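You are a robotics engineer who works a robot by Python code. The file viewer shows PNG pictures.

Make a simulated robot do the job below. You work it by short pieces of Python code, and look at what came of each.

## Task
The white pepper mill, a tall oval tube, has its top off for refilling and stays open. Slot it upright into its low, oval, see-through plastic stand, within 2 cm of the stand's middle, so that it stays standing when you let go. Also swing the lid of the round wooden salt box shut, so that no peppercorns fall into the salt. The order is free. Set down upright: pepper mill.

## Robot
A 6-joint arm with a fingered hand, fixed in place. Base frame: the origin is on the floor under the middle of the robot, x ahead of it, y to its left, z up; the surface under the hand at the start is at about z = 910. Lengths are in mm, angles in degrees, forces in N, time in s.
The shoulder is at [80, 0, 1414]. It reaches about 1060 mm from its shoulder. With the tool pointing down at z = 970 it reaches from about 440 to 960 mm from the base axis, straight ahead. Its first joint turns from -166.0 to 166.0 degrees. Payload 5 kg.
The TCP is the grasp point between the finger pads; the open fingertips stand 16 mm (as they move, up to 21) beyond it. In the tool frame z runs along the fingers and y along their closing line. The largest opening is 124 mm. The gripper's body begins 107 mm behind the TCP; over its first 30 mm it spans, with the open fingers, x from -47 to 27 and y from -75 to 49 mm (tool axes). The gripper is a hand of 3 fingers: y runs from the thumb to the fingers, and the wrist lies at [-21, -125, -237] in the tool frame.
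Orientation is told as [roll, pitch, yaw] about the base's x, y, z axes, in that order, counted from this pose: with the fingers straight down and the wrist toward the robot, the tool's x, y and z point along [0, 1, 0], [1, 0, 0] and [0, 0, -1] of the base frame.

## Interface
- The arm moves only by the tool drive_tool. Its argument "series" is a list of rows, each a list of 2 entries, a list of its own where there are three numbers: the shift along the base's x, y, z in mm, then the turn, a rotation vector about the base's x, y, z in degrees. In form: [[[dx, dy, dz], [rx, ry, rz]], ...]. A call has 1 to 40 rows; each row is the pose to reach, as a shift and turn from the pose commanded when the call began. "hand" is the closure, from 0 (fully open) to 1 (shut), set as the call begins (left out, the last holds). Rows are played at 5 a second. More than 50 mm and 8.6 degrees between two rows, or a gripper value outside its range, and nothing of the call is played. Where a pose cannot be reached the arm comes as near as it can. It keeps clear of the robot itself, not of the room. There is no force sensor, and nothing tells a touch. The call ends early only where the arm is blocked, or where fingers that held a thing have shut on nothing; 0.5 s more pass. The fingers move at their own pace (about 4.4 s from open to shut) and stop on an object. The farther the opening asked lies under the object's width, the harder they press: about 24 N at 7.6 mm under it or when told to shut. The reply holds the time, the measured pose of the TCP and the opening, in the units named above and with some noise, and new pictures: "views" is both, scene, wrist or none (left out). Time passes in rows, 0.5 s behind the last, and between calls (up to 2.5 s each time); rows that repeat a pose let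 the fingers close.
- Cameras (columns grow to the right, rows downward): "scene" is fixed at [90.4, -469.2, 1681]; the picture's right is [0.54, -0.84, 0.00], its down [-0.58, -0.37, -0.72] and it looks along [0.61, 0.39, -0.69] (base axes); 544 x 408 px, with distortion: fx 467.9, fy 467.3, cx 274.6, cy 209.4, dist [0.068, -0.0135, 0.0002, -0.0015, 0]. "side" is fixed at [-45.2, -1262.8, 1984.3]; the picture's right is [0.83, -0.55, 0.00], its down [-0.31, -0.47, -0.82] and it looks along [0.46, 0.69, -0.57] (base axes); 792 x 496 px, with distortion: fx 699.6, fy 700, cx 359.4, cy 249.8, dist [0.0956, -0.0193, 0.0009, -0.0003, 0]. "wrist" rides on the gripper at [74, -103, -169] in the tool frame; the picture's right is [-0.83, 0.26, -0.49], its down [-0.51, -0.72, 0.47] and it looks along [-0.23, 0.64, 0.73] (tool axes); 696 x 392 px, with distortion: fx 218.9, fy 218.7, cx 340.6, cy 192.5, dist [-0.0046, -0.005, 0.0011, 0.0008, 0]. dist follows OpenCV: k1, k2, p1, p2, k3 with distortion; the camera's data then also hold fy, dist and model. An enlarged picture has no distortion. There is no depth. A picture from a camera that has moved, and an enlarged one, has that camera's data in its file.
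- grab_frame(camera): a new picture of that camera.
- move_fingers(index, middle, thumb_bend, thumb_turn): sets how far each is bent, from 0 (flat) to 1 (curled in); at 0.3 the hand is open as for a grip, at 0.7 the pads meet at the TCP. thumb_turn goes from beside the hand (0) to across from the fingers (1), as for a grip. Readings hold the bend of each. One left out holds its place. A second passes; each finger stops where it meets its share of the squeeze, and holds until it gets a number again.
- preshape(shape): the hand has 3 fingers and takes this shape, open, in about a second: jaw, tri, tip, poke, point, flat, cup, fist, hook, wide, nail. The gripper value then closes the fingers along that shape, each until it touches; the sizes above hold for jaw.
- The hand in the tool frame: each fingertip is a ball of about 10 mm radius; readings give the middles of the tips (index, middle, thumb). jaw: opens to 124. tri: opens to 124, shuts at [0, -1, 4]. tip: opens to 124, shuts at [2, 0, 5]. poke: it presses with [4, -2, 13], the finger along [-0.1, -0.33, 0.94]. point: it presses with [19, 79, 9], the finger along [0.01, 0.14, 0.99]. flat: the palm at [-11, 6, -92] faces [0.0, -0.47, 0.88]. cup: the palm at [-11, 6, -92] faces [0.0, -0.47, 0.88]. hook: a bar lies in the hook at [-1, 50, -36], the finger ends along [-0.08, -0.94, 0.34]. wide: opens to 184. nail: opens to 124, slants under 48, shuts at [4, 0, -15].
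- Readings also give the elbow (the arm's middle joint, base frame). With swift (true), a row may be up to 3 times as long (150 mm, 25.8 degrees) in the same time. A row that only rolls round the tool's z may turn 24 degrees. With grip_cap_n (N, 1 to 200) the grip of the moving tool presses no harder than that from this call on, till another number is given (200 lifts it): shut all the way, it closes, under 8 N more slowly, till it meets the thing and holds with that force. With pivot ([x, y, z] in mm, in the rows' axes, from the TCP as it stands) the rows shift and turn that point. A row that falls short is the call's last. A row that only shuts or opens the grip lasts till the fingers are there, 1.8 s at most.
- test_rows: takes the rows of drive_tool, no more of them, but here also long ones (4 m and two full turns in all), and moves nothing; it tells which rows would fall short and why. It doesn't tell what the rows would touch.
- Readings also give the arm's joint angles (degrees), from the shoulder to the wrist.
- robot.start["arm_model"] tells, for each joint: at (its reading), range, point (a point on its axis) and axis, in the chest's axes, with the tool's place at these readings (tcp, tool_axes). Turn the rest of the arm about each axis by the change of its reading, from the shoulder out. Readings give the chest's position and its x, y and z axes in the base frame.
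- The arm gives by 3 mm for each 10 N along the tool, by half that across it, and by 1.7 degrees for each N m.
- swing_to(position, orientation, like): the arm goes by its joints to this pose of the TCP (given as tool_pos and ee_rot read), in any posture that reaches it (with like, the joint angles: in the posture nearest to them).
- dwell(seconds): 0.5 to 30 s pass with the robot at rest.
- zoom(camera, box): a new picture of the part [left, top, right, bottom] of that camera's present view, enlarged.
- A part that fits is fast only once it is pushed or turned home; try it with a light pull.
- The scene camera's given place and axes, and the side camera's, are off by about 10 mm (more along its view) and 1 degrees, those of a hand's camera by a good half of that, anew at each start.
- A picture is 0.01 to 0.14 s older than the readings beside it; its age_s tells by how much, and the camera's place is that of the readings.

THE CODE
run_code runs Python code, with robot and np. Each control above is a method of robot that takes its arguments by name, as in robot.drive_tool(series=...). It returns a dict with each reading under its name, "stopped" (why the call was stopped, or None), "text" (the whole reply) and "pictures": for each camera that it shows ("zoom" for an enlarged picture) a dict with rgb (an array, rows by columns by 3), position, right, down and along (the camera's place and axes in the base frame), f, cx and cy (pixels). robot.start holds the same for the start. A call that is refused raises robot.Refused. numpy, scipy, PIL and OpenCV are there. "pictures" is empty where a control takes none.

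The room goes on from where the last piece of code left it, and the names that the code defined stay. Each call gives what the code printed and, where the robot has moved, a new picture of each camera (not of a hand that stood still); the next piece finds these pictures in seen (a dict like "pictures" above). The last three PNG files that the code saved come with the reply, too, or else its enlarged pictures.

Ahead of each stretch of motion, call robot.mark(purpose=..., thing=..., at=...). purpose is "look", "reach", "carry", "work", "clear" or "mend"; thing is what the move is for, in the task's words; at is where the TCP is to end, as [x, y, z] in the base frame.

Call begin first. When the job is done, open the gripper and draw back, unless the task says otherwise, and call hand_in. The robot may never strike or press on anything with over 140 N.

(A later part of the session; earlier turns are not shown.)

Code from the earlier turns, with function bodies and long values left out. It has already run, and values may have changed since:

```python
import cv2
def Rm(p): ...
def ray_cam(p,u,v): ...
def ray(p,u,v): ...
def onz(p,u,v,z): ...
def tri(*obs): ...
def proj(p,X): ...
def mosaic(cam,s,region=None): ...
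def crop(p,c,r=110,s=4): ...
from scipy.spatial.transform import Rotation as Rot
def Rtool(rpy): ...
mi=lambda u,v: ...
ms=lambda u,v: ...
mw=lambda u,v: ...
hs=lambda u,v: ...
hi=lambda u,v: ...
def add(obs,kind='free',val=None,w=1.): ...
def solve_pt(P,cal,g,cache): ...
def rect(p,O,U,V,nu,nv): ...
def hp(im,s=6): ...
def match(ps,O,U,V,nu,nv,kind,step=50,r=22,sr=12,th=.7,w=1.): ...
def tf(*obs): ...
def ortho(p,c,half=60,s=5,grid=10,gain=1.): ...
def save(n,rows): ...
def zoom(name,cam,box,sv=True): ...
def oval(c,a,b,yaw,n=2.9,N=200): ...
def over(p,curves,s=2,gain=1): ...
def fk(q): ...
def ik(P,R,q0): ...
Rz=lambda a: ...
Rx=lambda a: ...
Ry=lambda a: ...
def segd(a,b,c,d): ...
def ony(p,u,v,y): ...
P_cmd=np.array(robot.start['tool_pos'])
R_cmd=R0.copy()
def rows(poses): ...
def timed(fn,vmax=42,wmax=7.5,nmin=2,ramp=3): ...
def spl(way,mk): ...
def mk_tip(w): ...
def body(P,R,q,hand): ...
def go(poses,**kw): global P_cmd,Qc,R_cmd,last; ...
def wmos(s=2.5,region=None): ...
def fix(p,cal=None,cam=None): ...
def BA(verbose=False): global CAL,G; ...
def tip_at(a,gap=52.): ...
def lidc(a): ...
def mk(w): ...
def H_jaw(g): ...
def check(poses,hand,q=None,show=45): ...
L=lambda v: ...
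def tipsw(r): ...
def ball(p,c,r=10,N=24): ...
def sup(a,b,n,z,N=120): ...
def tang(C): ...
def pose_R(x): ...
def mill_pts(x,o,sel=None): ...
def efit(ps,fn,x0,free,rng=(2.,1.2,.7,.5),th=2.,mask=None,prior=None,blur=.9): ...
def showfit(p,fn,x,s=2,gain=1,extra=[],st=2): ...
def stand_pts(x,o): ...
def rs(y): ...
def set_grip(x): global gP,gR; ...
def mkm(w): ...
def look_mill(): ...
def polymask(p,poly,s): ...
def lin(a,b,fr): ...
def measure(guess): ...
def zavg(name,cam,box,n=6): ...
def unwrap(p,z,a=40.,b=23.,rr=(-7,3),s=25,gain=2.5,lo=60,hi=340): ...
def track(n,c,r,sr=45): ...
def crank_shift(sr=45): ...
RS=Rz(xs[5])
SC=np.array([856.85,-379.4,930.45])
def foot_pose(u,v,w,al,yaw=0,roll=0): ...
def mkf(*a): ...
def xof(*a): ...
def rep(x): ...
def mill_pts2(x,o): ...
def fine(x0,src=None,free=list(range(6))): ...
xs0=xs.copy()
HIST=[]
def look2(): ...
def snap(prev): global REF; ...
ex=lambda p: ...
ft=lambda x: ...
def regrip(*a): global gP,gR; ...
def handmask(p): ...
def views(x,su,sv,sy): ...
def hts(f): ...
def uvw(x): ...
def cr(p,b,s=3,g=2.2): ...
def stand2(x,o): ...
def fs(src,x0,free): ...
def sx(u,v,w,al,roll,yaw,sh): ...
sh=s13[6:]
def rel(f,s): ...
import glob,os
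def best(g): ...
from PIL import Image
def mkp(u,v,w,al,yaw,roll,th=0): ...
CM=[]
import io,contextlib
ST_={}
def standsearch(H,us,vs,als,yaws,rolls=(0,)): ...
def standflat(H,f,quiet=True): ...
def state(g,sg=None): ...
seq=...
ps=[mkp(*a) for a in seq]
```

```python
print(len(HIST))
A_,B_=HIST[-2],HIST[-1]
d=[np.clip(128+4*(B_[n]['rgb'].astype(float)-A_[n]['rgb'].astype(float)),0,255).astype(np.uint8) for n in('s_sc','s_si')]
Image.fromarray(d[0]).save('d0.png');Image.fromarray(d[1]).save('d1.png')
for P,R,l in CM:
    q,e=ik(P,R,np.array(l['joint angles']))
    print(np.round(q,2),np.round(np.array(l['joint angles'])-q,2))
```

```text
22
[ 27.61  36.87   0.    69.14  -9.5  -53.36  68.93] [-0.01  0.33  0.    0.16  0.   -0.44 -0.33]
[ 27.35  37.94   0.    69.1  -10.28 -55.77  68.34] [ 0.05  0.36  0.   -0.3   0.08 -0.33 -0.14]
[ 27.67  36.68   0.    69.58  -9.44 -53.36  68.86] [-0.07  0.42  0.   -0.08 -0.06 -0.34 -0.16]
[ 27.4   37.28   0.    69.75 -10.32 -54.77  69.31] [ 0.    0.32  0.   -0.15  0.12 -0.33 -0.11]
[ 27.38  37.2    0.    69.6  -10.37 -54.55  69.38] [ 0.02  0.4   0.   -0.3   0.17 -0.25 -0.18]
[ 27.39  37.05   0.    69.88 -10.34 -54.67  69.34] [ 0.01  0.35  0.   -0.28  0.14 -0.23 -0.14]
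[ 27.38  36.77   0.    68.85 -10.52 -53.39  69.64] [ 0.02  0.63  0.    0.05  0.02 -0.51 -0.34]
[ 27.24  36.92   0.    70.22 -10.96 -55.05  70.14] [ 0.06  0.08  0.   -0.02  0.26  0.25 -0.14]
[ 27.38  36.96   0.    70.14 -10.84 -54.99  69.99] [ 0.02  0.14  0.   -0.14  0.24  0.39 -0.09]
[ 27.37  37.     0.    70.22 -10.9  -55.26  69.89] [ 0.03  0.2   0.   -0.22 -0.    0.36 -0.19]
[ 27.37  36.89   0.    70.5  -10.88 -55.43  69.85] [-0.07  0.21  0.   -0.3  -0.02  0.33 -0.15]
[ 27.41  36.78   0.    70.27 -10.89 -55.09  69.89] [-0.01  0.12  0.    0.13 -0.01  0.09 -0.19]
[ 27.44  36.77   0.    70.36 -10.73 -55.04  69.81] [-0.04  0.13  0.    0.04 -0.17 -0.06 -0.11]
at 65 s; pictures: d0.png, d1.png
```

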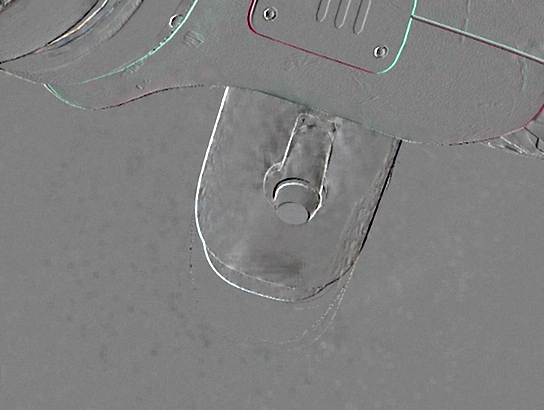

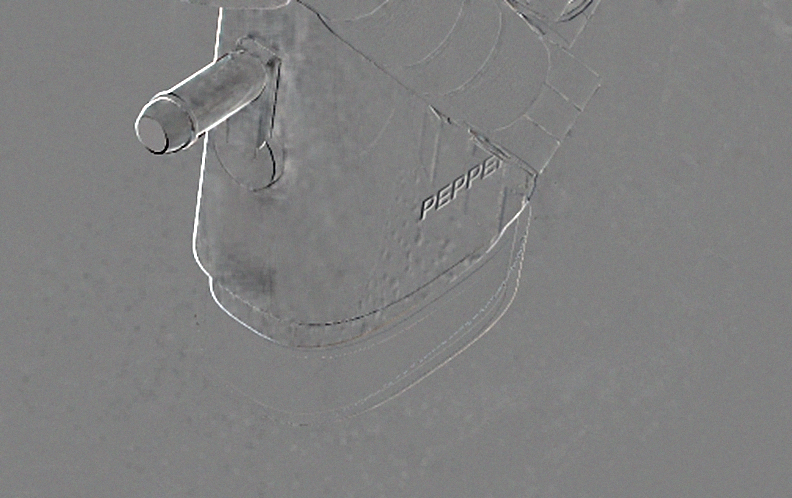

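```python
def stand3(x,o):
    X,T,v=stand2(x,o);v=v.copy();v[240:480]=False;return X,T,v
def fs3(src,x0,free):
    with contextlib.redirect_stdout(io.StringIO()):
        x=efit([src['s_sc'],src['s_si']],stand3,x0,free,rng=(.8,.7,.6,.5,.5,.4,.4),th=.4,blur=1.3)
    return x
def rel2(f,s):
    Fw=np.array([[0,0,-108.9]])@pose_R(f).T+f[:3];Fl=(Fw-s[:3])@pose_R(s);e=Rot.from_matrix(pose_R(s).T@pose_R(f)@Rz(180)).as_rotvec(degrees=True);return Fl[0].round(2),e.round(2)
for n in range(10,32):
    H=HIST[n-10];f=globals()[f'f{n}'];s=ST_.get(n) if n in ST_ else globals()[f's{n}']
    if n in(14,15):continue
    s=s.copy()
    if n==19: s=sx(-7,-1.1,1.1,.6,.1,-2.2,sh)
    s=fs3(H,s,[0,1,5]);s6=fs3(H,s,list(range(6)))
    print(n,(RS.T@(s[:3]-SC)).round(2),*rel2(f,s),' | ',*rel2(f,s6))
```

```text
10 [-4.56  2.3   0.75] [ 1.03  0.49 -2.72] [ 1.72 -4.69  1.35]  |  [ 1.3   0.77 -3.18] [ 1.83 -3.75  1.96]
11 [-4.74  0.94  0.75] [ 1.08  0.21 -1.51] [ 0.14 -1.63  2.86]  |  [ 1.14  0.28 -1.65] [ 0.23 -1.5   2.89]
12 [-7.47  1.7   0.75] [ 0.81  0.75 -1.54] [ 0.82 -1.53  3.87]  |  [ 1.06  0.82 -1.67] [ 1.28 -1.63  3.69]
13 [-9.34  1.45  0.75] [ 0.86  0.38 -2.05] [ 1.91 -2.57  0.92]  |  [ 0.86  0.36 -2.02] [ 1.79 -2.67  0.93]
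16 [-10.26  -1.27   0.67] [-6.3   0.45  1.02] [ 2.41  4.96 -0.03]  |  [-6.33  0.44  1.04] [ 2.32  4.96 -0.  ]
17 [-8.52 -0.76  0.75] [-0.5   0.2  -0.49] [1.   3.39 0.17]  |  [-0.45  0.2  -0.47] [0.79 3.27 0.24]
18 [-8.52 -0.76  0.75] [-0.51  0.21 -0.47] [1.   3.39 0.15]  |  [-0.56  0.18 -0.43] [0.88 3.39 0.2 ]
19 [-7.2 -1.2  1.1] [-1.    0.12 -2.59] [-0.14  3.61  0.4 ]  |  [-1.28 -0.02 -2.33] [-0.13  3.66  0.24]
20 [-5.98 -1.36  0.75] [-0.6   0.12 -0.88] [0.29 1.6  0.17]  |  [-0.55  0.1  -0.84] [0.23 1.46 0.16]
21 [-4.81 -1.93  0.75] [-1.94  0.27 -1.56] [-0.07  1.84  0.61]  |  [-2.23  0.09 -1.27] [-0.1   1.83  0.47]
22 [-4.8  -1.71  0.75] [ 0.   -0.1   1.39] [0.12 0.15 0.2 ]  |  [-0.21 -0.15  1.48] [0.08 0.35 0.2 ]
23 [-4.77 -1.72  0.75] [ 0.63 -0.35 -0.45] [ 0.05 -0.09  0.39]  |  [ 0.44 -0.4  -0.39] [-0.09  0.08  0.45]
24 [-4.9  -1.74  0.75] [-0.13 -0.13 -0.6 ] [-0.07  0.11  0.52]  |  [-0.37 -0.26 -0.4 ] [-0.15  0.18  0.46]
25 [-6.72 -1.8   1.16] [-1.42 -0.27 -2.89] [-0.2   4.44 -0.12]  |  [-1.44 -0.21 -3.  ] [-0.27  4.67  0.04]
26 [-6.54 -1.62  0.75] [ 1.21  1.26 -0.12] [ 0.36 -0.33  0.41]  |  [ 1.02  1.24 -0.11] [ 0.22 -0.04  0.54]
27 [-6.53 -1.62  0.75] [ 1.13  0.03 -0.69] [ 0.31 -0.34  0.46]  |  [ 0.98  0.03 -0.71] [ 0.16 -0.04  0.6 ]
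28 [-8.17 -2.24  0.75] [ 1.02 -0.62 -0.36] [ 0.1   0.04 -0.11]  |  [ 0.94 -0.54 -0.49] [-0.03  0.41  0.13]
29 [-8.17 -2.23  0.75] [0.82 0.37 0.36] [ 0.13  0.1  -0.07]  |  [0.61 0.39 0.32] [0.01 0.49 0.1 ]
30 [-8.19 -2.24  0.75] [-0.52  0.24 -0.64] [ 0.08  0.22 -0.17]  |  [-0.67  0.26 -0.7 ] [-0.05  0.55  0.04]
31 [-8.25 -2.31  0.75] [-0.64  0.64 -0.73] [0.14 0.38 0.01]  |  [-0.79  0.65 -0.76] [-0.    0.64  0.14]
at 65 s; pictures: none, as the robot has not moved
```

```python
def standflat(H,f):
    U=uvw(f);res=[]
    for du in(-2,-1,0,1,2):
      for dv in(-.7,.7):
        with contextlib.redirect_stdout(io.StringIO()) as o:
            s=sx(U[0]+du,U[1]+dv,.75,0,0,f[5]-180-xs0[5],sh)
            s=efit([H['s_sc'],H['s_si']],stand2,s,[0,1,5],rng=(1.2,1,1,.8),th=.5,blur=1.4)
            for _ in range(2):s=fs(H,s,[0,1,5])
        ln=o.getvalue().split('\n')
        nn=eval(ln[-3][ln[-3].index(' n [')+3:ln[-3].index(' med')]);res.append((sum(nn),s))
    s=max(res,key=lambda a:a[0])[1];s=fs3(H,s,[0,1,5]);s6=fs3(H,s,list(range(6)))
    print('stand',(RS.T@(s[:3]-SC)).round(2),'rel',*rel2(f,s),' | ',*rel2(f,s6));return s
seq=[(-7.35,-2.2,1.2,0.05,-2.5,.13,0),(-7.0,-2.4,2.4,0.05,-2.5,.13,0),(-6.95,-2.4,1.6,0.05,-2.5,.13,0),(-6.95,-2.4,.5,0.05,-2.5,.13,0),(-6.95,-2.4,-.5,0.05,-2.5,.13,0)]
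ps=[mkp(*a) for a in seq]
robot.mark(purpose='mend',thing='pepper mill',at=L(ps[-1][0]))
go(ps);CM.append((P_cmd.copy(),R_cmd.copy(),last))
f32,s32=state((-7.9,-2.1,.1,0,-2.55,.15))
```

```text
clock: 66.3
tool_pos: [845.0, -390.4, 1013.4]
ee_rot: [42.0, 0.4, -80.4]
finger_gap: 38.0
shape: jaw
bend: [0.58, 0.59, 0.57, 1.0]
fingertips: [[7.9, 28.5, 5.1], [-14.8, 28.2, 5.6], [-0.1, -32.7, 3.0]]
joint angles: [27.5, 37.0, 0.0, 70.2, -10.8, -55.0, 69.6]
elbow: [326.8, -131.0, 1106.7]
joints allow a turn about the tool's z of: [70.0, -100.0]
chest position: [1.0, -0.7, 1413.5]
chest axes: [[1.0, 0.0, 0.0], [0.0, 1.0, 0.0001], [0.0, -0.0001, 1.0]]
stopped None err [ 0.6 -1.6  1.2] [-0.38  0.01  0.07]
[ 849.8  -383.48 1039.18   -0.09    0.28  188.81   40.38   23.42    2.91    3.12   98.73    4.13   10.2     4.87    0.    -37.37   74.39    4.13] n [137, 226, 121, 158] med 0.166
[ 849.64 -383.78 1039.38    0.07    0.28  188.87   40.38   23.42    2.91    3.12   98.73    4.13   10.2     4.87    0.    -37.37   74.39    4.13] n [114, 222, 117, 158] med 0.098
uvw [-8.43 -2.61  0.03] al -0.26 roll 0.13 yaw -2.64
[ 849.64 -383.78 1039.38    0.07    0.28  188.88   40.38   23.42    2.91    3.12   98.73    4.13   10.2     4.87    0.    -37.37   74.39    4.13] n [114, 222, 117, 158] med 0.099
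uvw [-8.43 -2.61  0.04] al -0.26 roll 0.13 yaw -2.63
stand [-8.32 -2.39  0.75] rel [-0.1  -0.22 -0.71] [0.12 0.26 0.04]  |  [-0.24 -0.22 -0.73] [-0.05  0.54  0.23]
at 66 s; pictures: scene, wrist, side, o1.png, o2.png, o3.png
```

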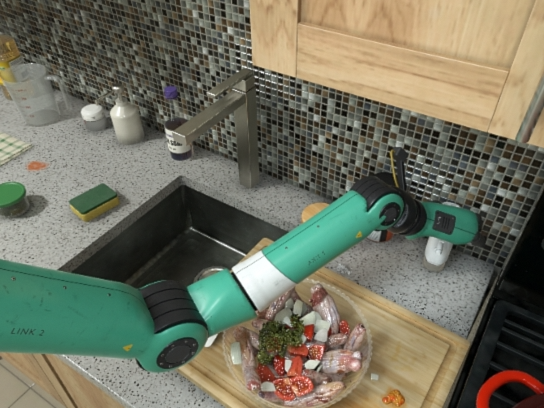

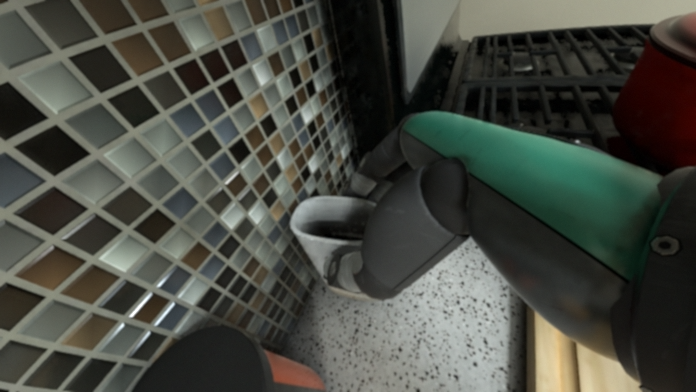

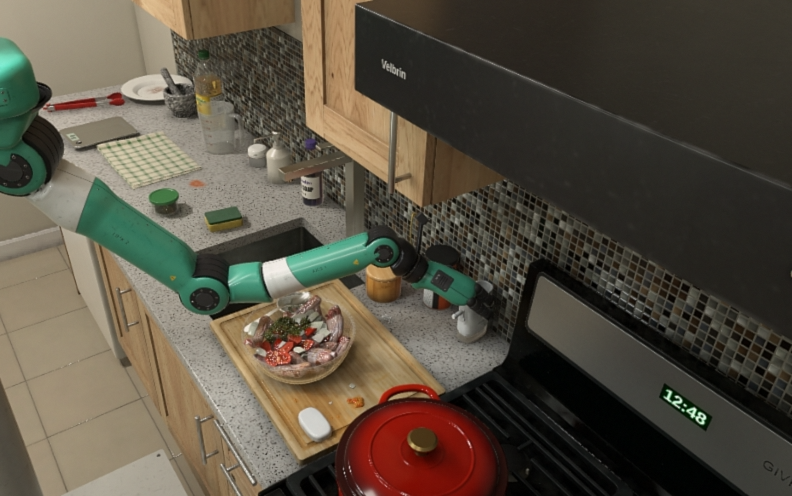

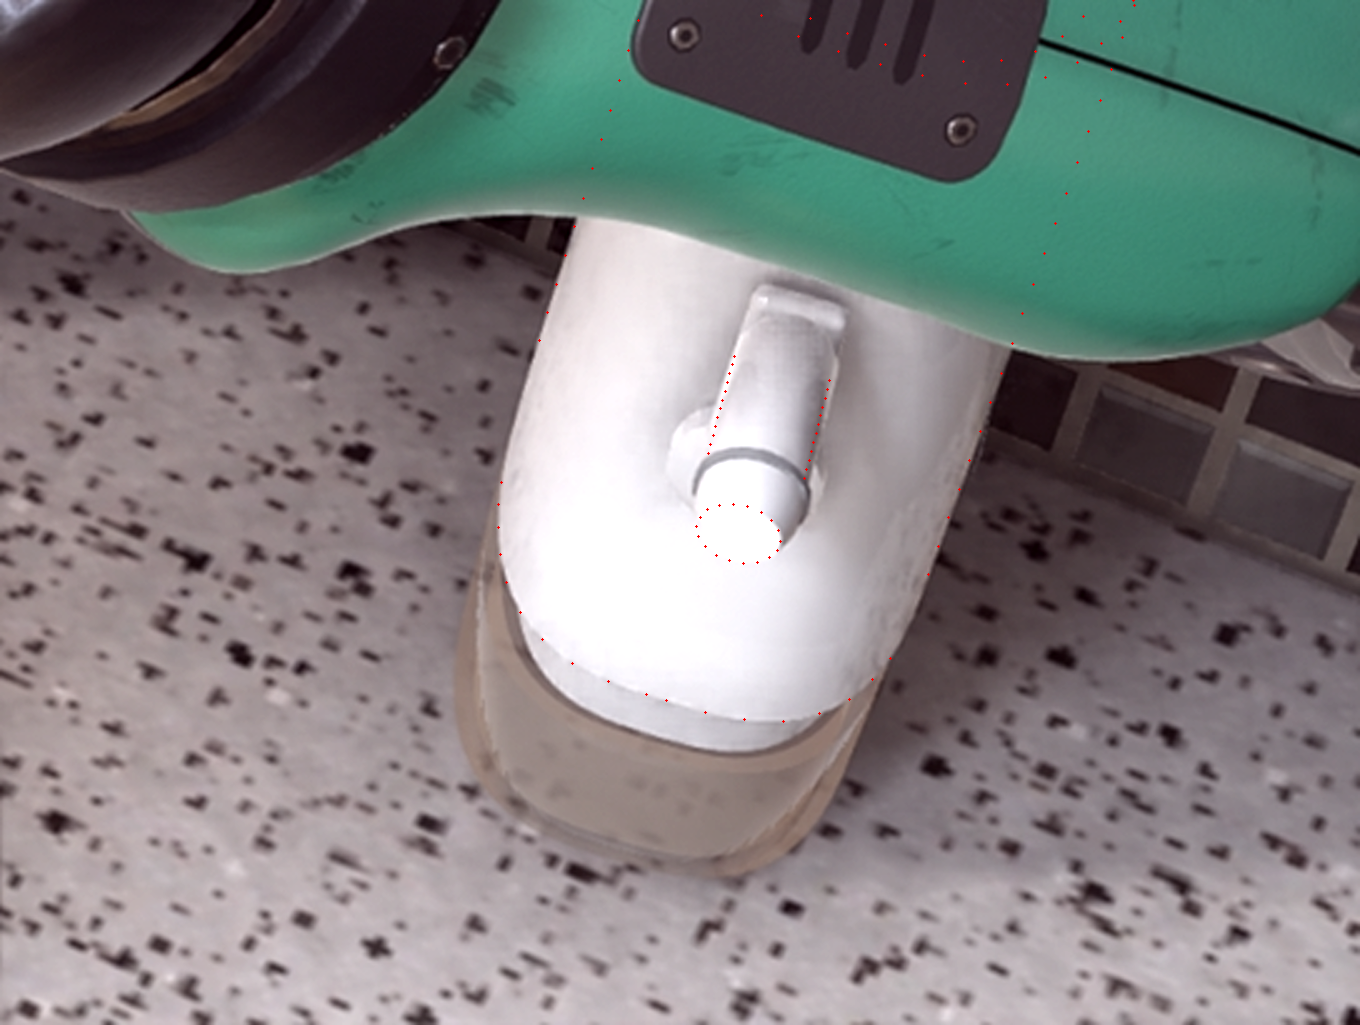

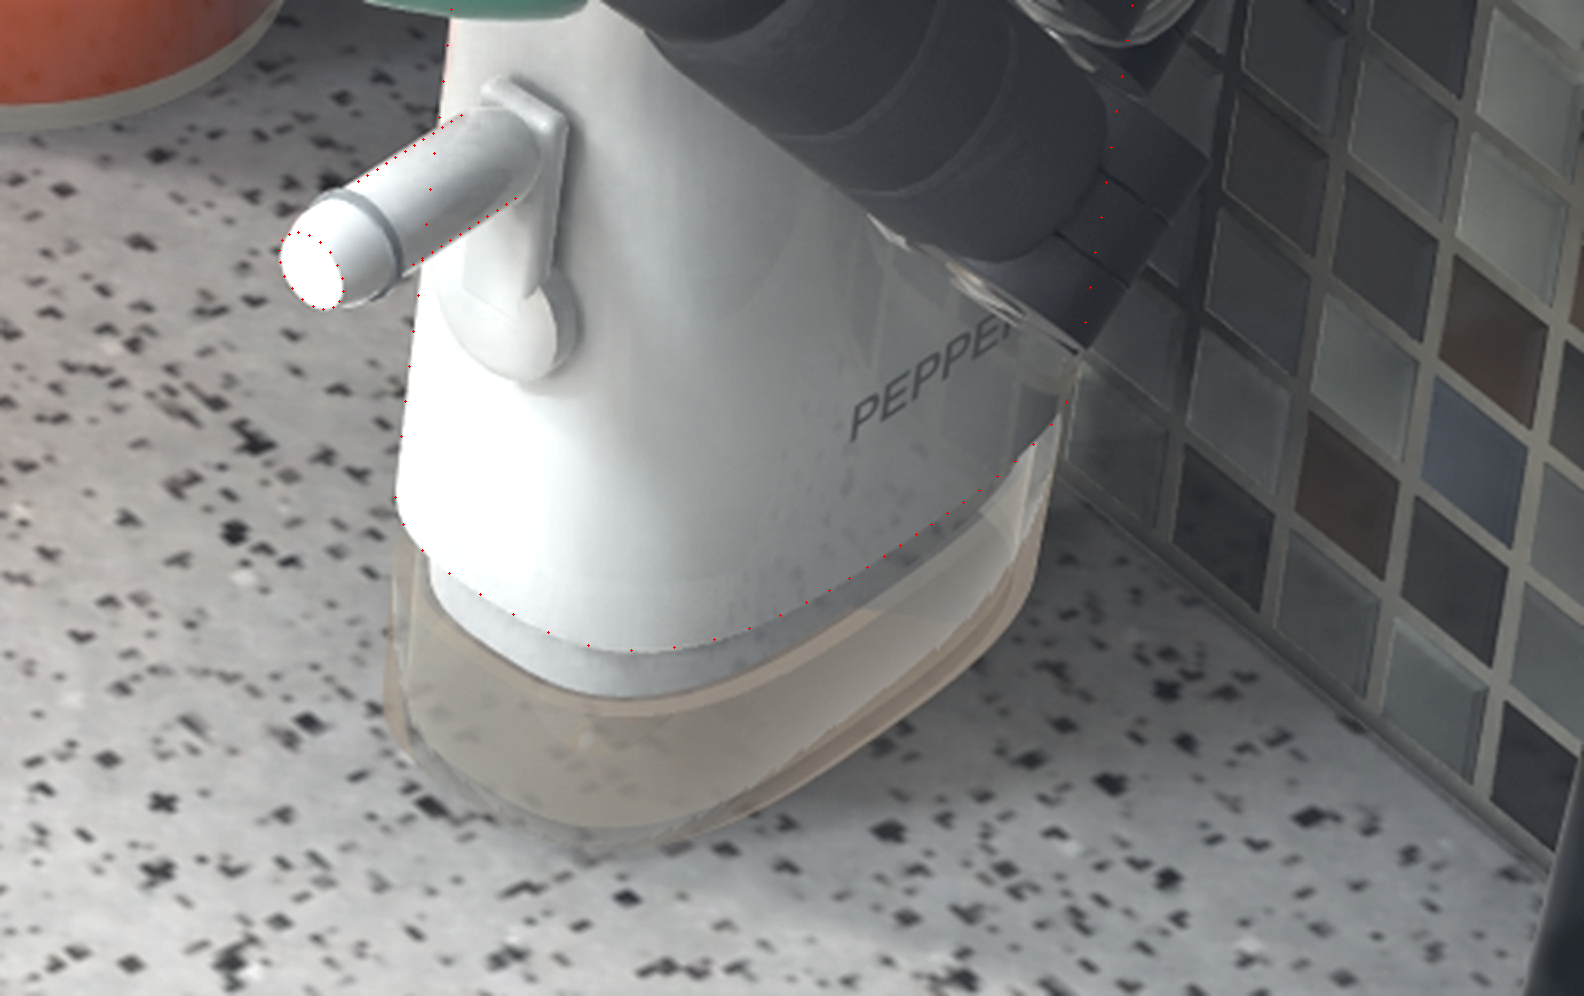

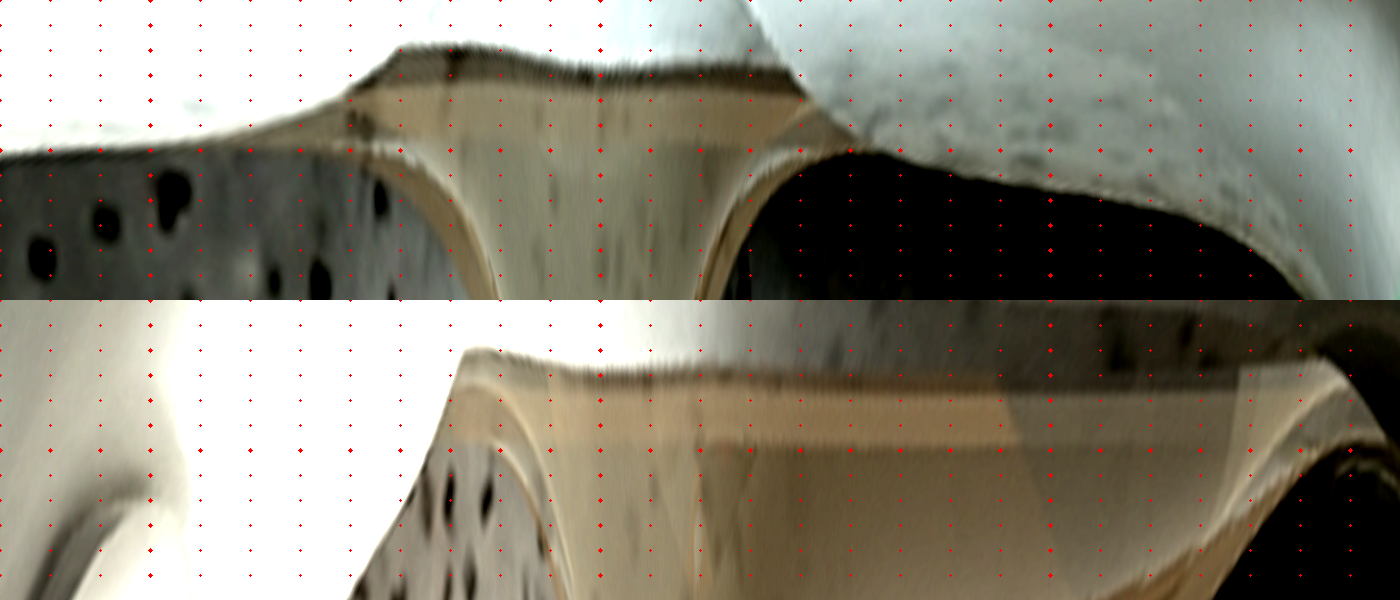

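```python
robot.mark(purpose='clear',thing='pepper mill',at=L(P_cmd))
go([(P_cmd.copy(),R_cmd.copy())],hand=0.56);CM.append((P_cmd.copy(),R_cmd.copy(),last))
try:
    f33,s33=state((-8.3,-2.5,.1,-.2,-2.6,.15))
except Exception as e:
    print(e)
```

```text
clock: 67.7
tool_pos: [844.8, -390.5, 1012.9]
ee_rot: [42.0, 0.4, -80.4]
finger_gap: 53.3
shape: jaw
bend: [0.52, 0.52, 0.53, 1.0]
fingertips: [[9.1, 36.6, 4.9], [-15.0, 36.8, 4.8], [-0.2, -38.5, 4.0]]
joint angles: [27.5, 37.0, 0.0, 70.2, -10.8, -54.9, 69.6]
elbow: [329.0, -129.5, 1106.3]
joints allow a turn about the tool's z of: [70.0, -100.0]
chest position: [1.0, -0.7, 1413.5]
chest axes: [[1.0, 0.0, 0.0], [0.0, 1.0, 0.0], [0.0, 0.0, 1.0]]
stopped None err [ 0.4 -1.7  0.7] [-0.38  0.01  0.07]
[ 849.56 -383.13 1039.21   -0.35    0.31  188.91   40.38   23.42    2.91    3.12   98.73    4.13   10.2     4.87    0.    -37.37   74.39    4.13] n [143, 218, 121, 161] med 0.163
[ 849.45 -383.41 1039.35   -0.19    0.27  188.92   40.38   23.42    2.91    3.12   98.73    4.13   10.2     4.87    0.    -37.37   74.39    4.13] n [120, 227, 123, 160] med 0.099
uvw [-8.63 -2.69  0.  ] al -0.3 roll -0.13 yaw -2.59
[ 849.45 -383.41 1039.36   -0.19    0.28  188.92   40.38   23.42    2.91    3.12   98.73    4.13   10.2     4.87    0.    -37.37   74.39    4.13] n [120, 227, 122, 160] med 0.097
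uvw [-8.64 -2.7   0.01] al -0.31 roll -0.13 yaw -2.59
stand [-8.35 -2.45  0.75] rel [-0.28 -0.26 -0.74] [-0.15  0.3   0.18]  |  [-0.48 -0.31 -0.69] [-0.26  0.53  0.25]
at 68 s; pictures: scene, wrist, side, o1.png, o2.png, o3.png
```

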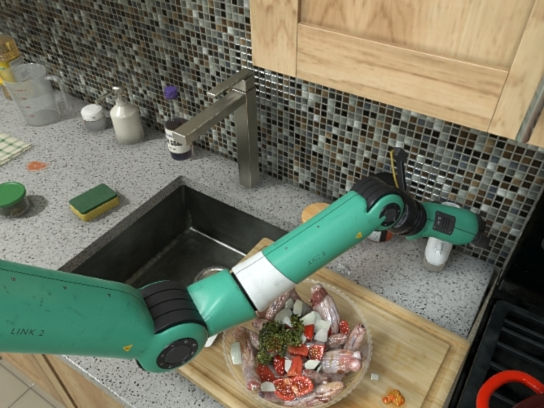

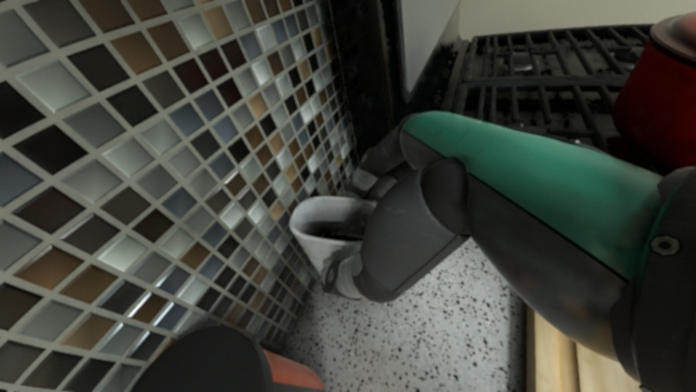

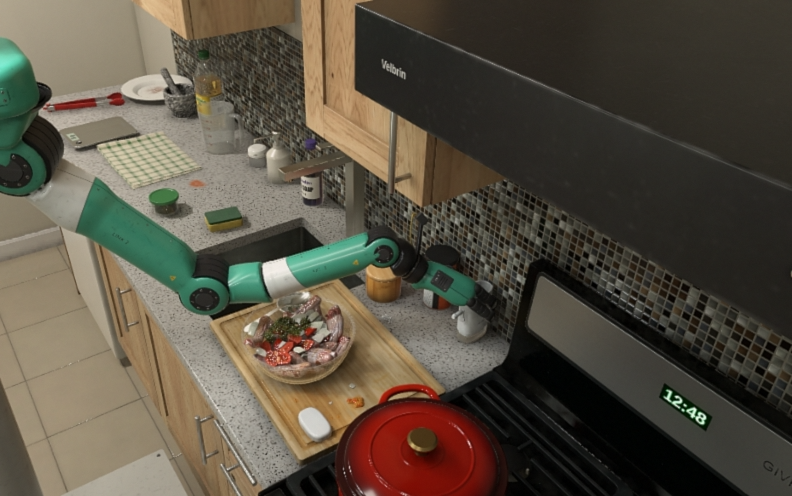

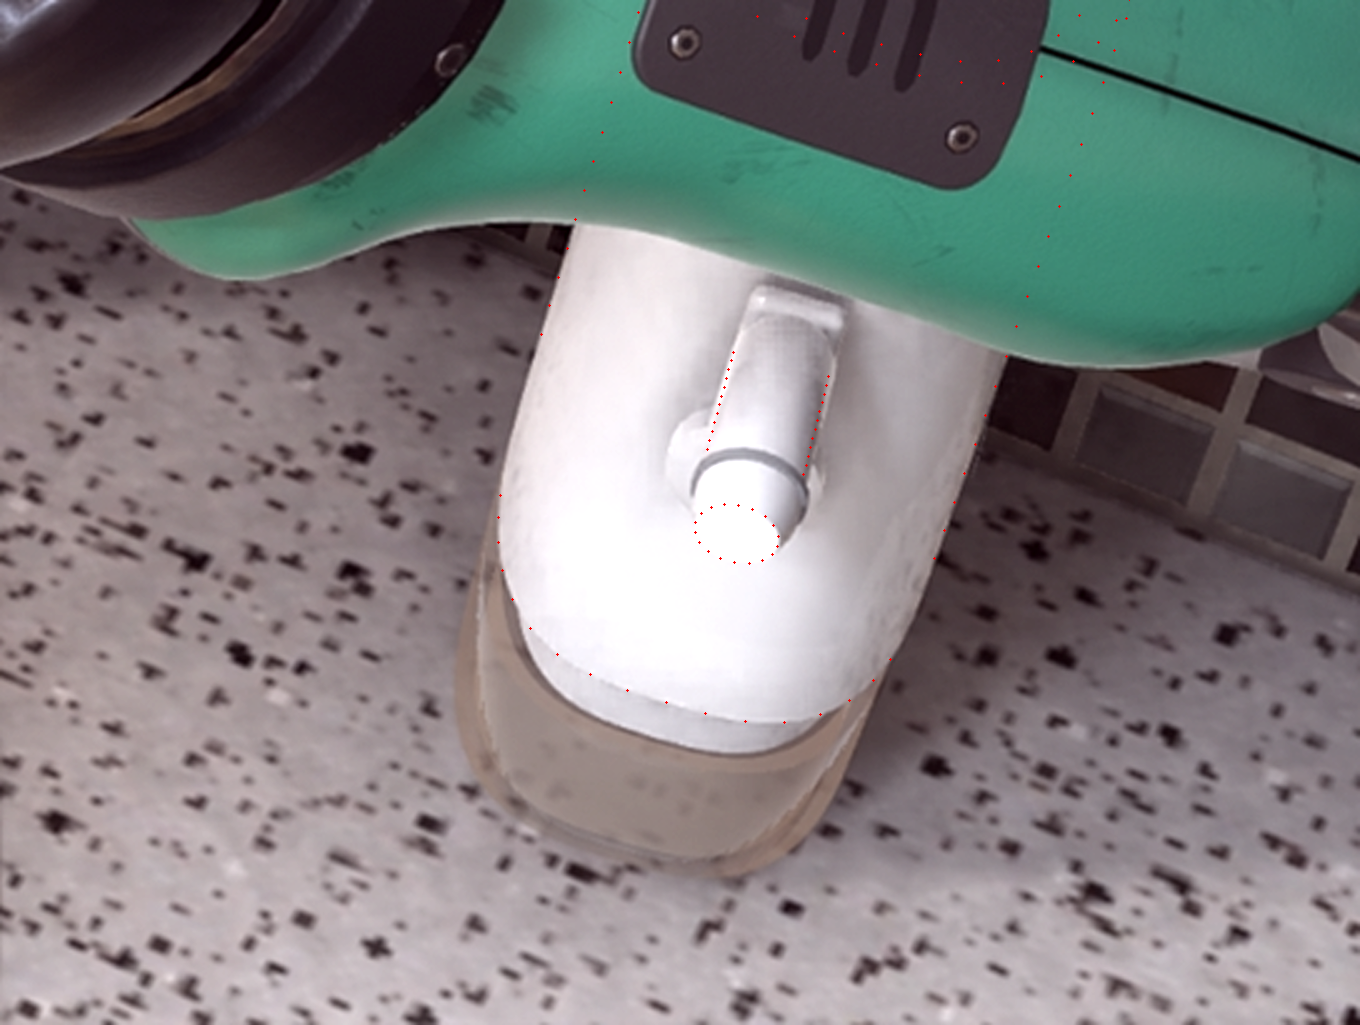

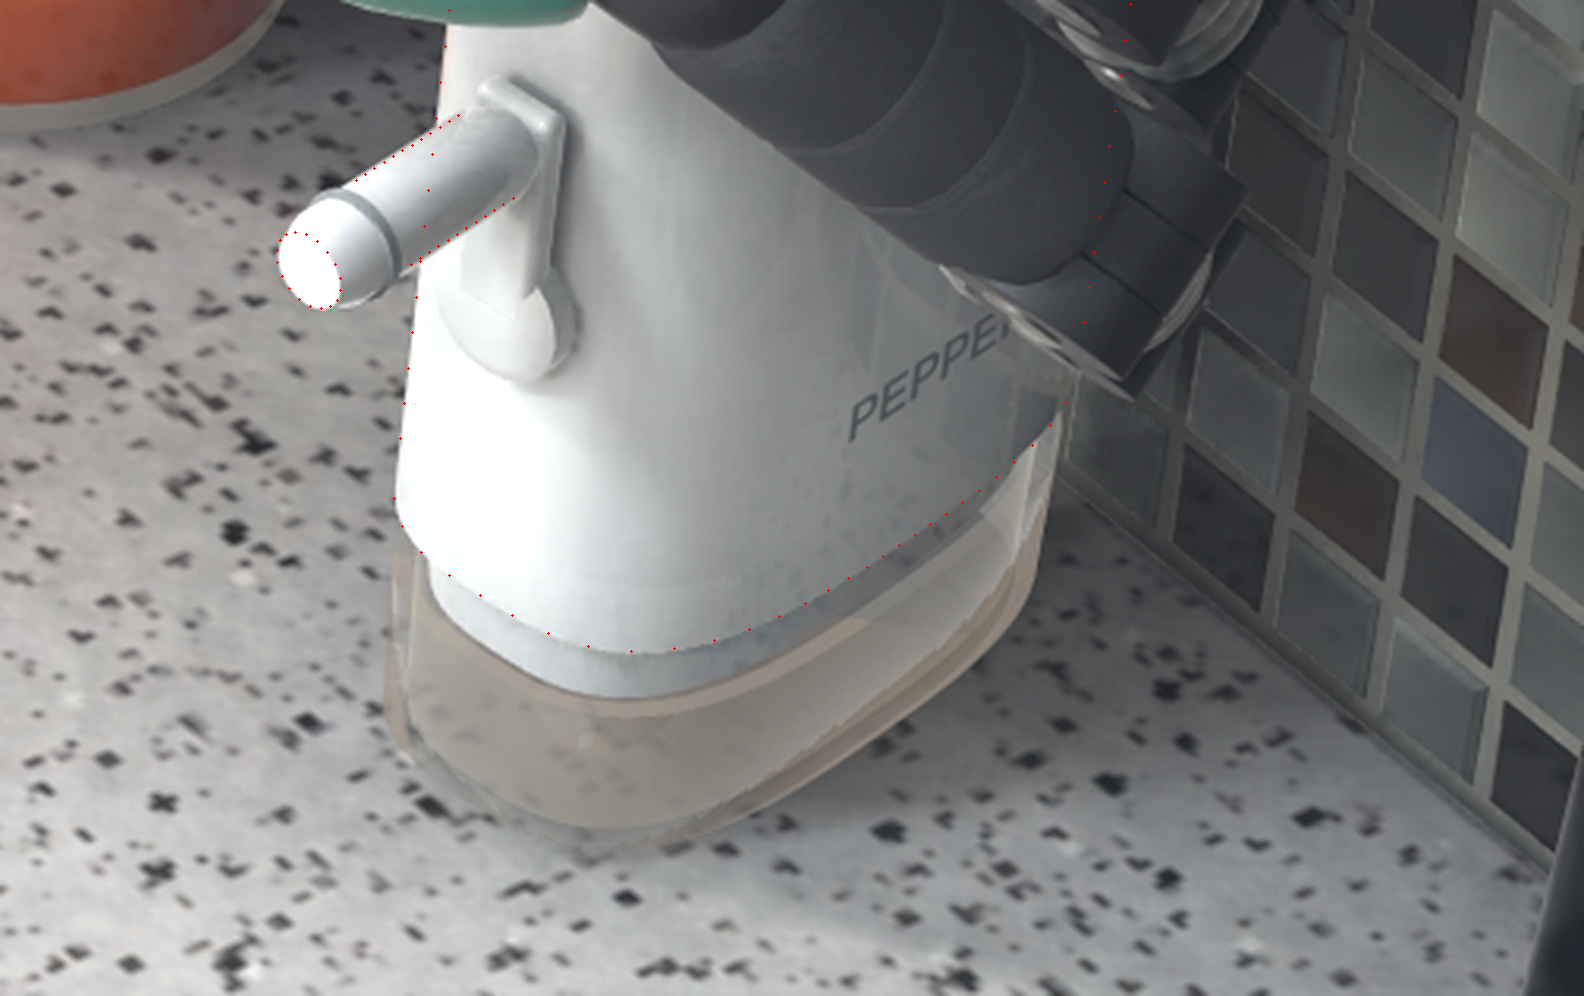

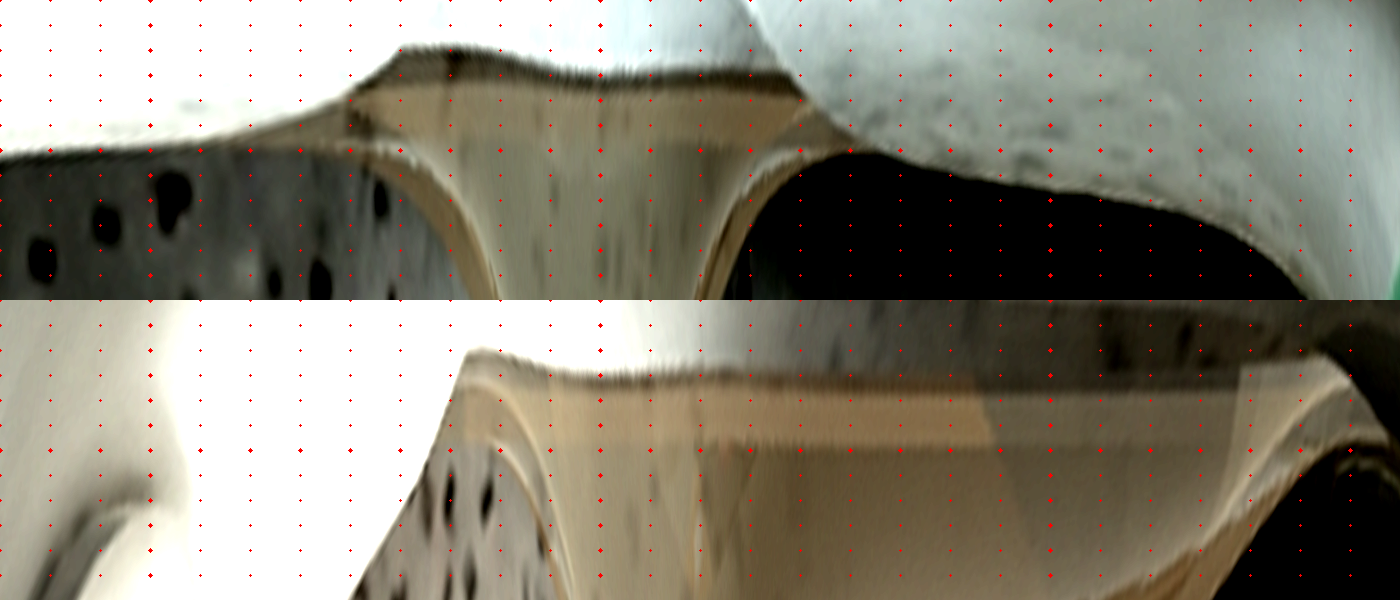

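```python
print(P_cmd, RS.T@R_cmd)
A=RS@Rz(-2.6)
def mkr(v):
    return P_cmd+A@np.array([v[0],v[1],v[2]]),A@Ry(-v[3])@A.T@R_cmd
way=[[0,0,0,0],[-12,0,22,0],[-36,0,62,1],[-80,0,115,5]]
pr=timed(spl(way,mkr),30,6,5)
print([ (A.T@(p[0]-P_cmd)).round(1) for p in pr])
check(pr,H_jaw(90))
print(robot.test_rows(series=rows(pr))['text'])
```

```text
[ 844.37066241 -388.76784667 1012.19351153] [[ 0.74149875 -0.03460905  0.67006105]
 [-0.03474838 -0.99930942 -0.01316188]
 [ 0.67005384 -0.01352402 -0.7421893 ]]
[array([-4.4, -0. ,  8.3]), array([-13.5,   0. ,  24.7]), array([-27.6,  -0. ,  49. ]), array([-43.4,  -0. ,  72.3]), array([-60.9,  -0. ,  94.3]), array([-73.5,  -0. , 108.3]), array([-80.,   0., 115.])]
7 rows; qmin [ 27.7  32.2   0.   72.1 -10.3 -70.8  63.8] qmax [ 33.   36.6   0.   95.1  -2.6 -56.5  69.2] maxstep [1.3 1.1 0.  5.  1.9 3.7 1.4]
{('bowl', 'elbow'): (13, 0), ('bowl', 'fore'): (21, 0), ('wall', 'idx'): (26, 0), ('panel', 'idx'): (36, 2), ('wall', 'mid'): (44, 0), ('panel', 'mid'): (25, 1), ('can', 'thumb'): (31, 0)}
every row is in reach
fingertips at the last pose, as now bent (base frame): [[782.0, -436.0, 1131.0], [766.0, -439.0, 1114.0], [763.0, -362.0, 1126.0]]
at 68 s; pictures: scene, wrist, side
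```

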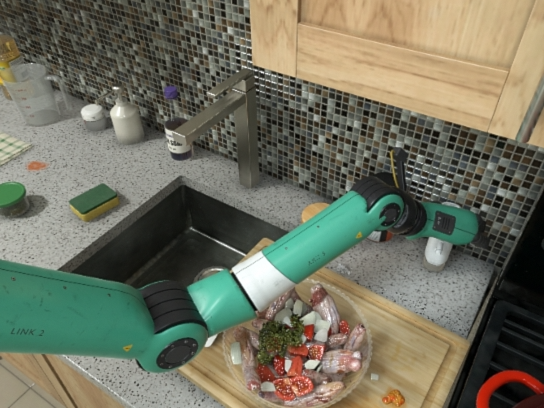

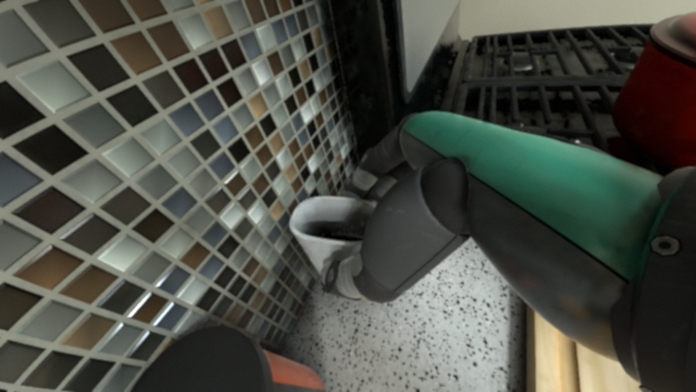

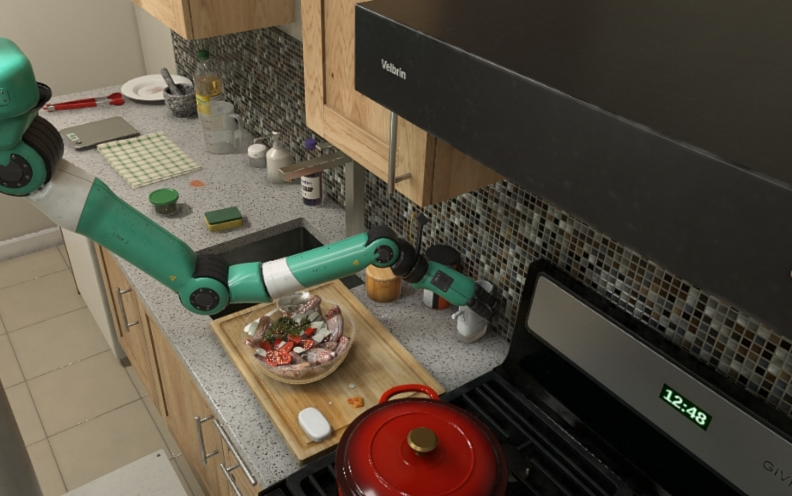

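```python
pr=[mkr([-1,0,2,0]),mkr([-3.2,0,6,0]),mkr([-7,0,13.5,0]),mkr([-14,0,26,0]),mkr([-25,0,45,.5]),mkr([-41,0,69,1.5]),mkr([-59,0,92,3]),mkr([-73,0,108,4.4]),mkr([-80,0,115,5])]
robot.mark(purpose='clear',thing='pepper mill',at=L(pr[-1][0]))
go(pr,hand=0.25)
f34,s34=state((-8.6,-2.7,0,-.3,-2.6,-.1))
for n in('o1','o2','o3'):os.remove(n+'.png')
zoom('fin_sc','scene',[250,150,500,290]);zoom('fin_si','side',[345,235,525,350]);zoom('fin_m','side',[435,258,520,346])
```

```text
clock: 70.0
tool_pos: [766.4, -402.9, 1128.9]
ee_rot: [47.0, 0.7, -80.3]
finger_gap: 93.6
shape: jaw
bend: [0.4, 0.4, 0.4, 0.99]
fingertips: [[10.0, 55.9, 4.9], [-15.6, 56.2, 5.7], [0.0, -57.0, 3.9]]
joint angles: [33.0, 32.5, 0.0, 94.9, -2.6, -70.9, 63.8]
elbow: [296.3, -139.0, 1085.7]
joints allow a turn about the tool's z of: [130.0, -170.0]
chest position: [1.0, -0.7, 1413.5]
chest axes: [[1.0, 0.0, -0.0001], [0.0, 1.0, 0.0001], [0.0001, -0.0001, 1.0]]
stopped None err [ 1.1 -1.7  1.7] [-0.03  0.07  0.11]
[ 849.42 -383.43 1039.33   -0.22    0.2   188.73   40.38   23.42    2.91    3.12   98.73    4.13   10.2     4.87    0.    -37.37   74.39    4.13] n [150, 335, 157, 168] med 0.169
[ 849.31 -383.53 1039.45   -0.14    0.21  188.88   40.38   23.42    2.91    3.12   98.73    4.13   10.2     4.87    0.    -37.37   74.39    4.13] n [138, 346, 154, 166] med 0.104
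uvw [-8.66 -2.72  0.1 ] al -0.23 roll -0.09 yaw -2.63
[ 849.31 -383.53 1039.45   -0.14    0.21  188.89   40.38   23.42    2.91    3.12   98.73    4.13   10.2     4.87    0.    -37.37   74.39    4.13] n [138, 347, 154, 166] med 0.106
uvw [-8.66 -2.72  0.1 ] al -0.24 roll -0.1 yaw -2.62
stand [-8.38 -2.45  0.75] rel [-0.27 -0.29 -0.65] [-0.11  0.23  0.15]  |  [-0.33 -0.35 -0.55] [-0.22  0.18  0.14]
at 70 s; pictures: scene, wrist, side, fin_sc.png, fin_si.png, fin_m.png
```

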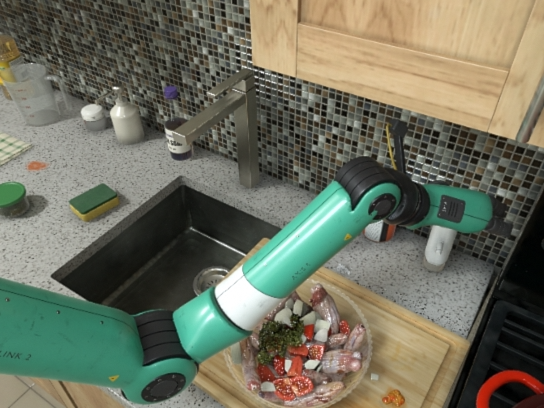

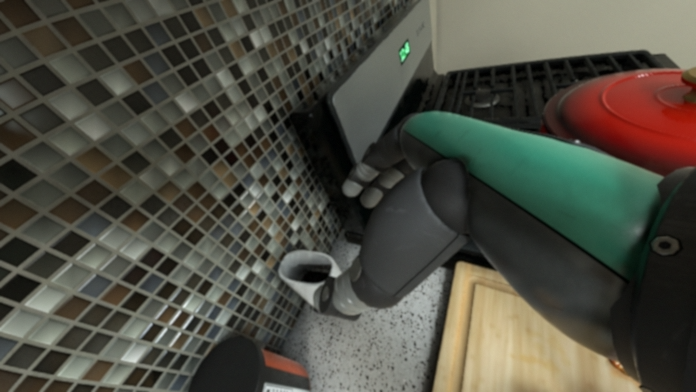

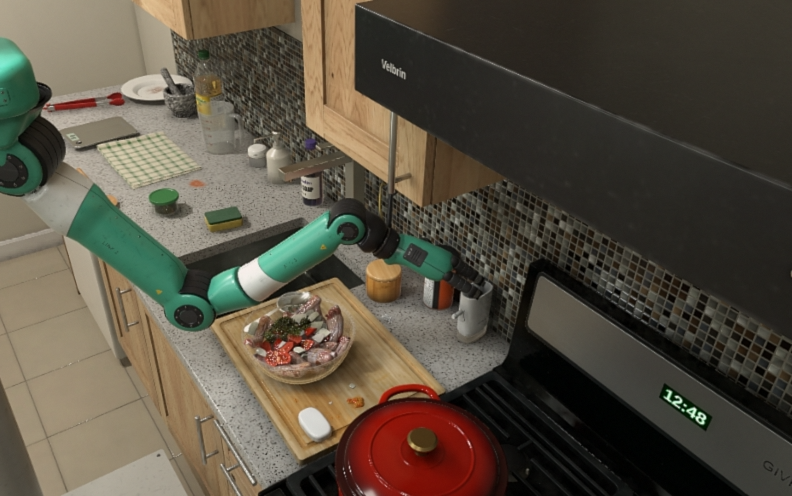

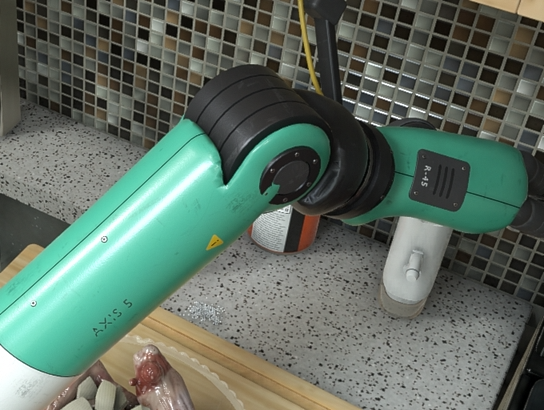

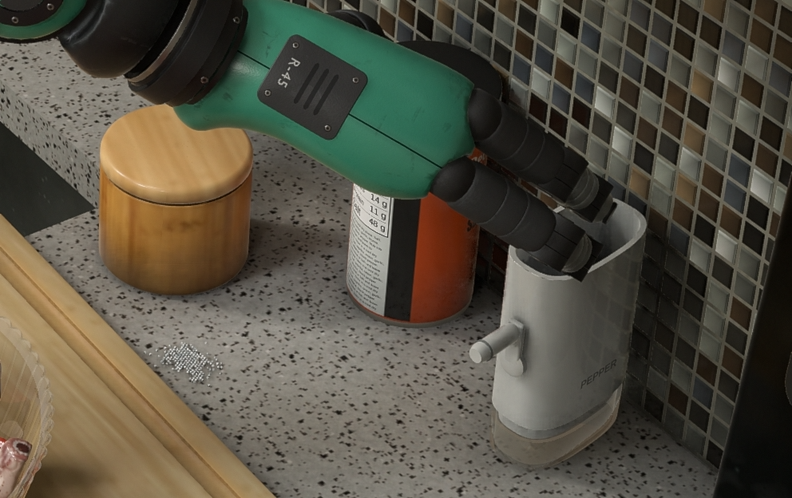

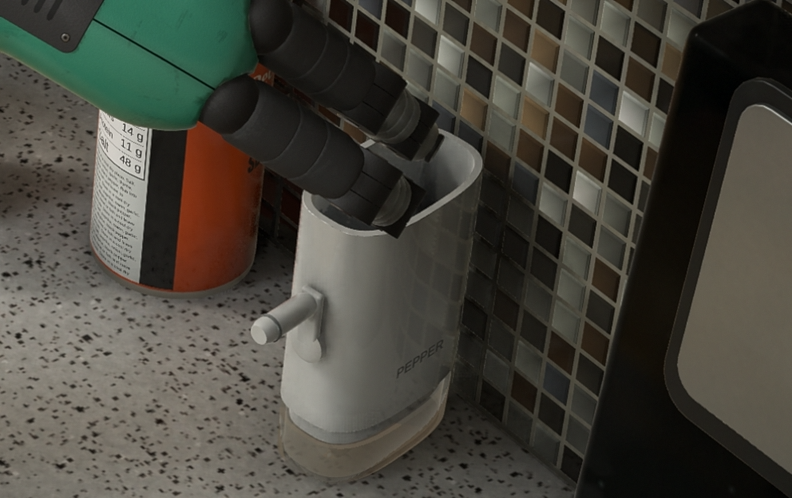

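```python
a=robot.start['pictures']['side']['rgb'];b=robot.grab_frame(camera='side')['pictures']['side']['rgb']
cr_=lambda im:cv2.resize(im[230:460,200:540],None,fx=3,fy=3,interpolation=cv2.INTER_CUBIC)
Image.fromarray(np.vstack([cr_(a),cr_(b)])).save('cmp.png')
a=robot.start['pictures']['scene']['rgb'];b=robot.grab_frame(camera='scene')['pictures']['scene']['rgb']
cr_=lambda im:cv2.resize(im[170:320,260:500],None,fx=4,fy=4,interpolation=cv2.INTER_CUBIC)
Image.fromarray(np.vstack([cr_(a),cr_(b)])).save('cmp2.png')
```

```text
at 70 s; pictures: cmp.png, cmp2.png
```

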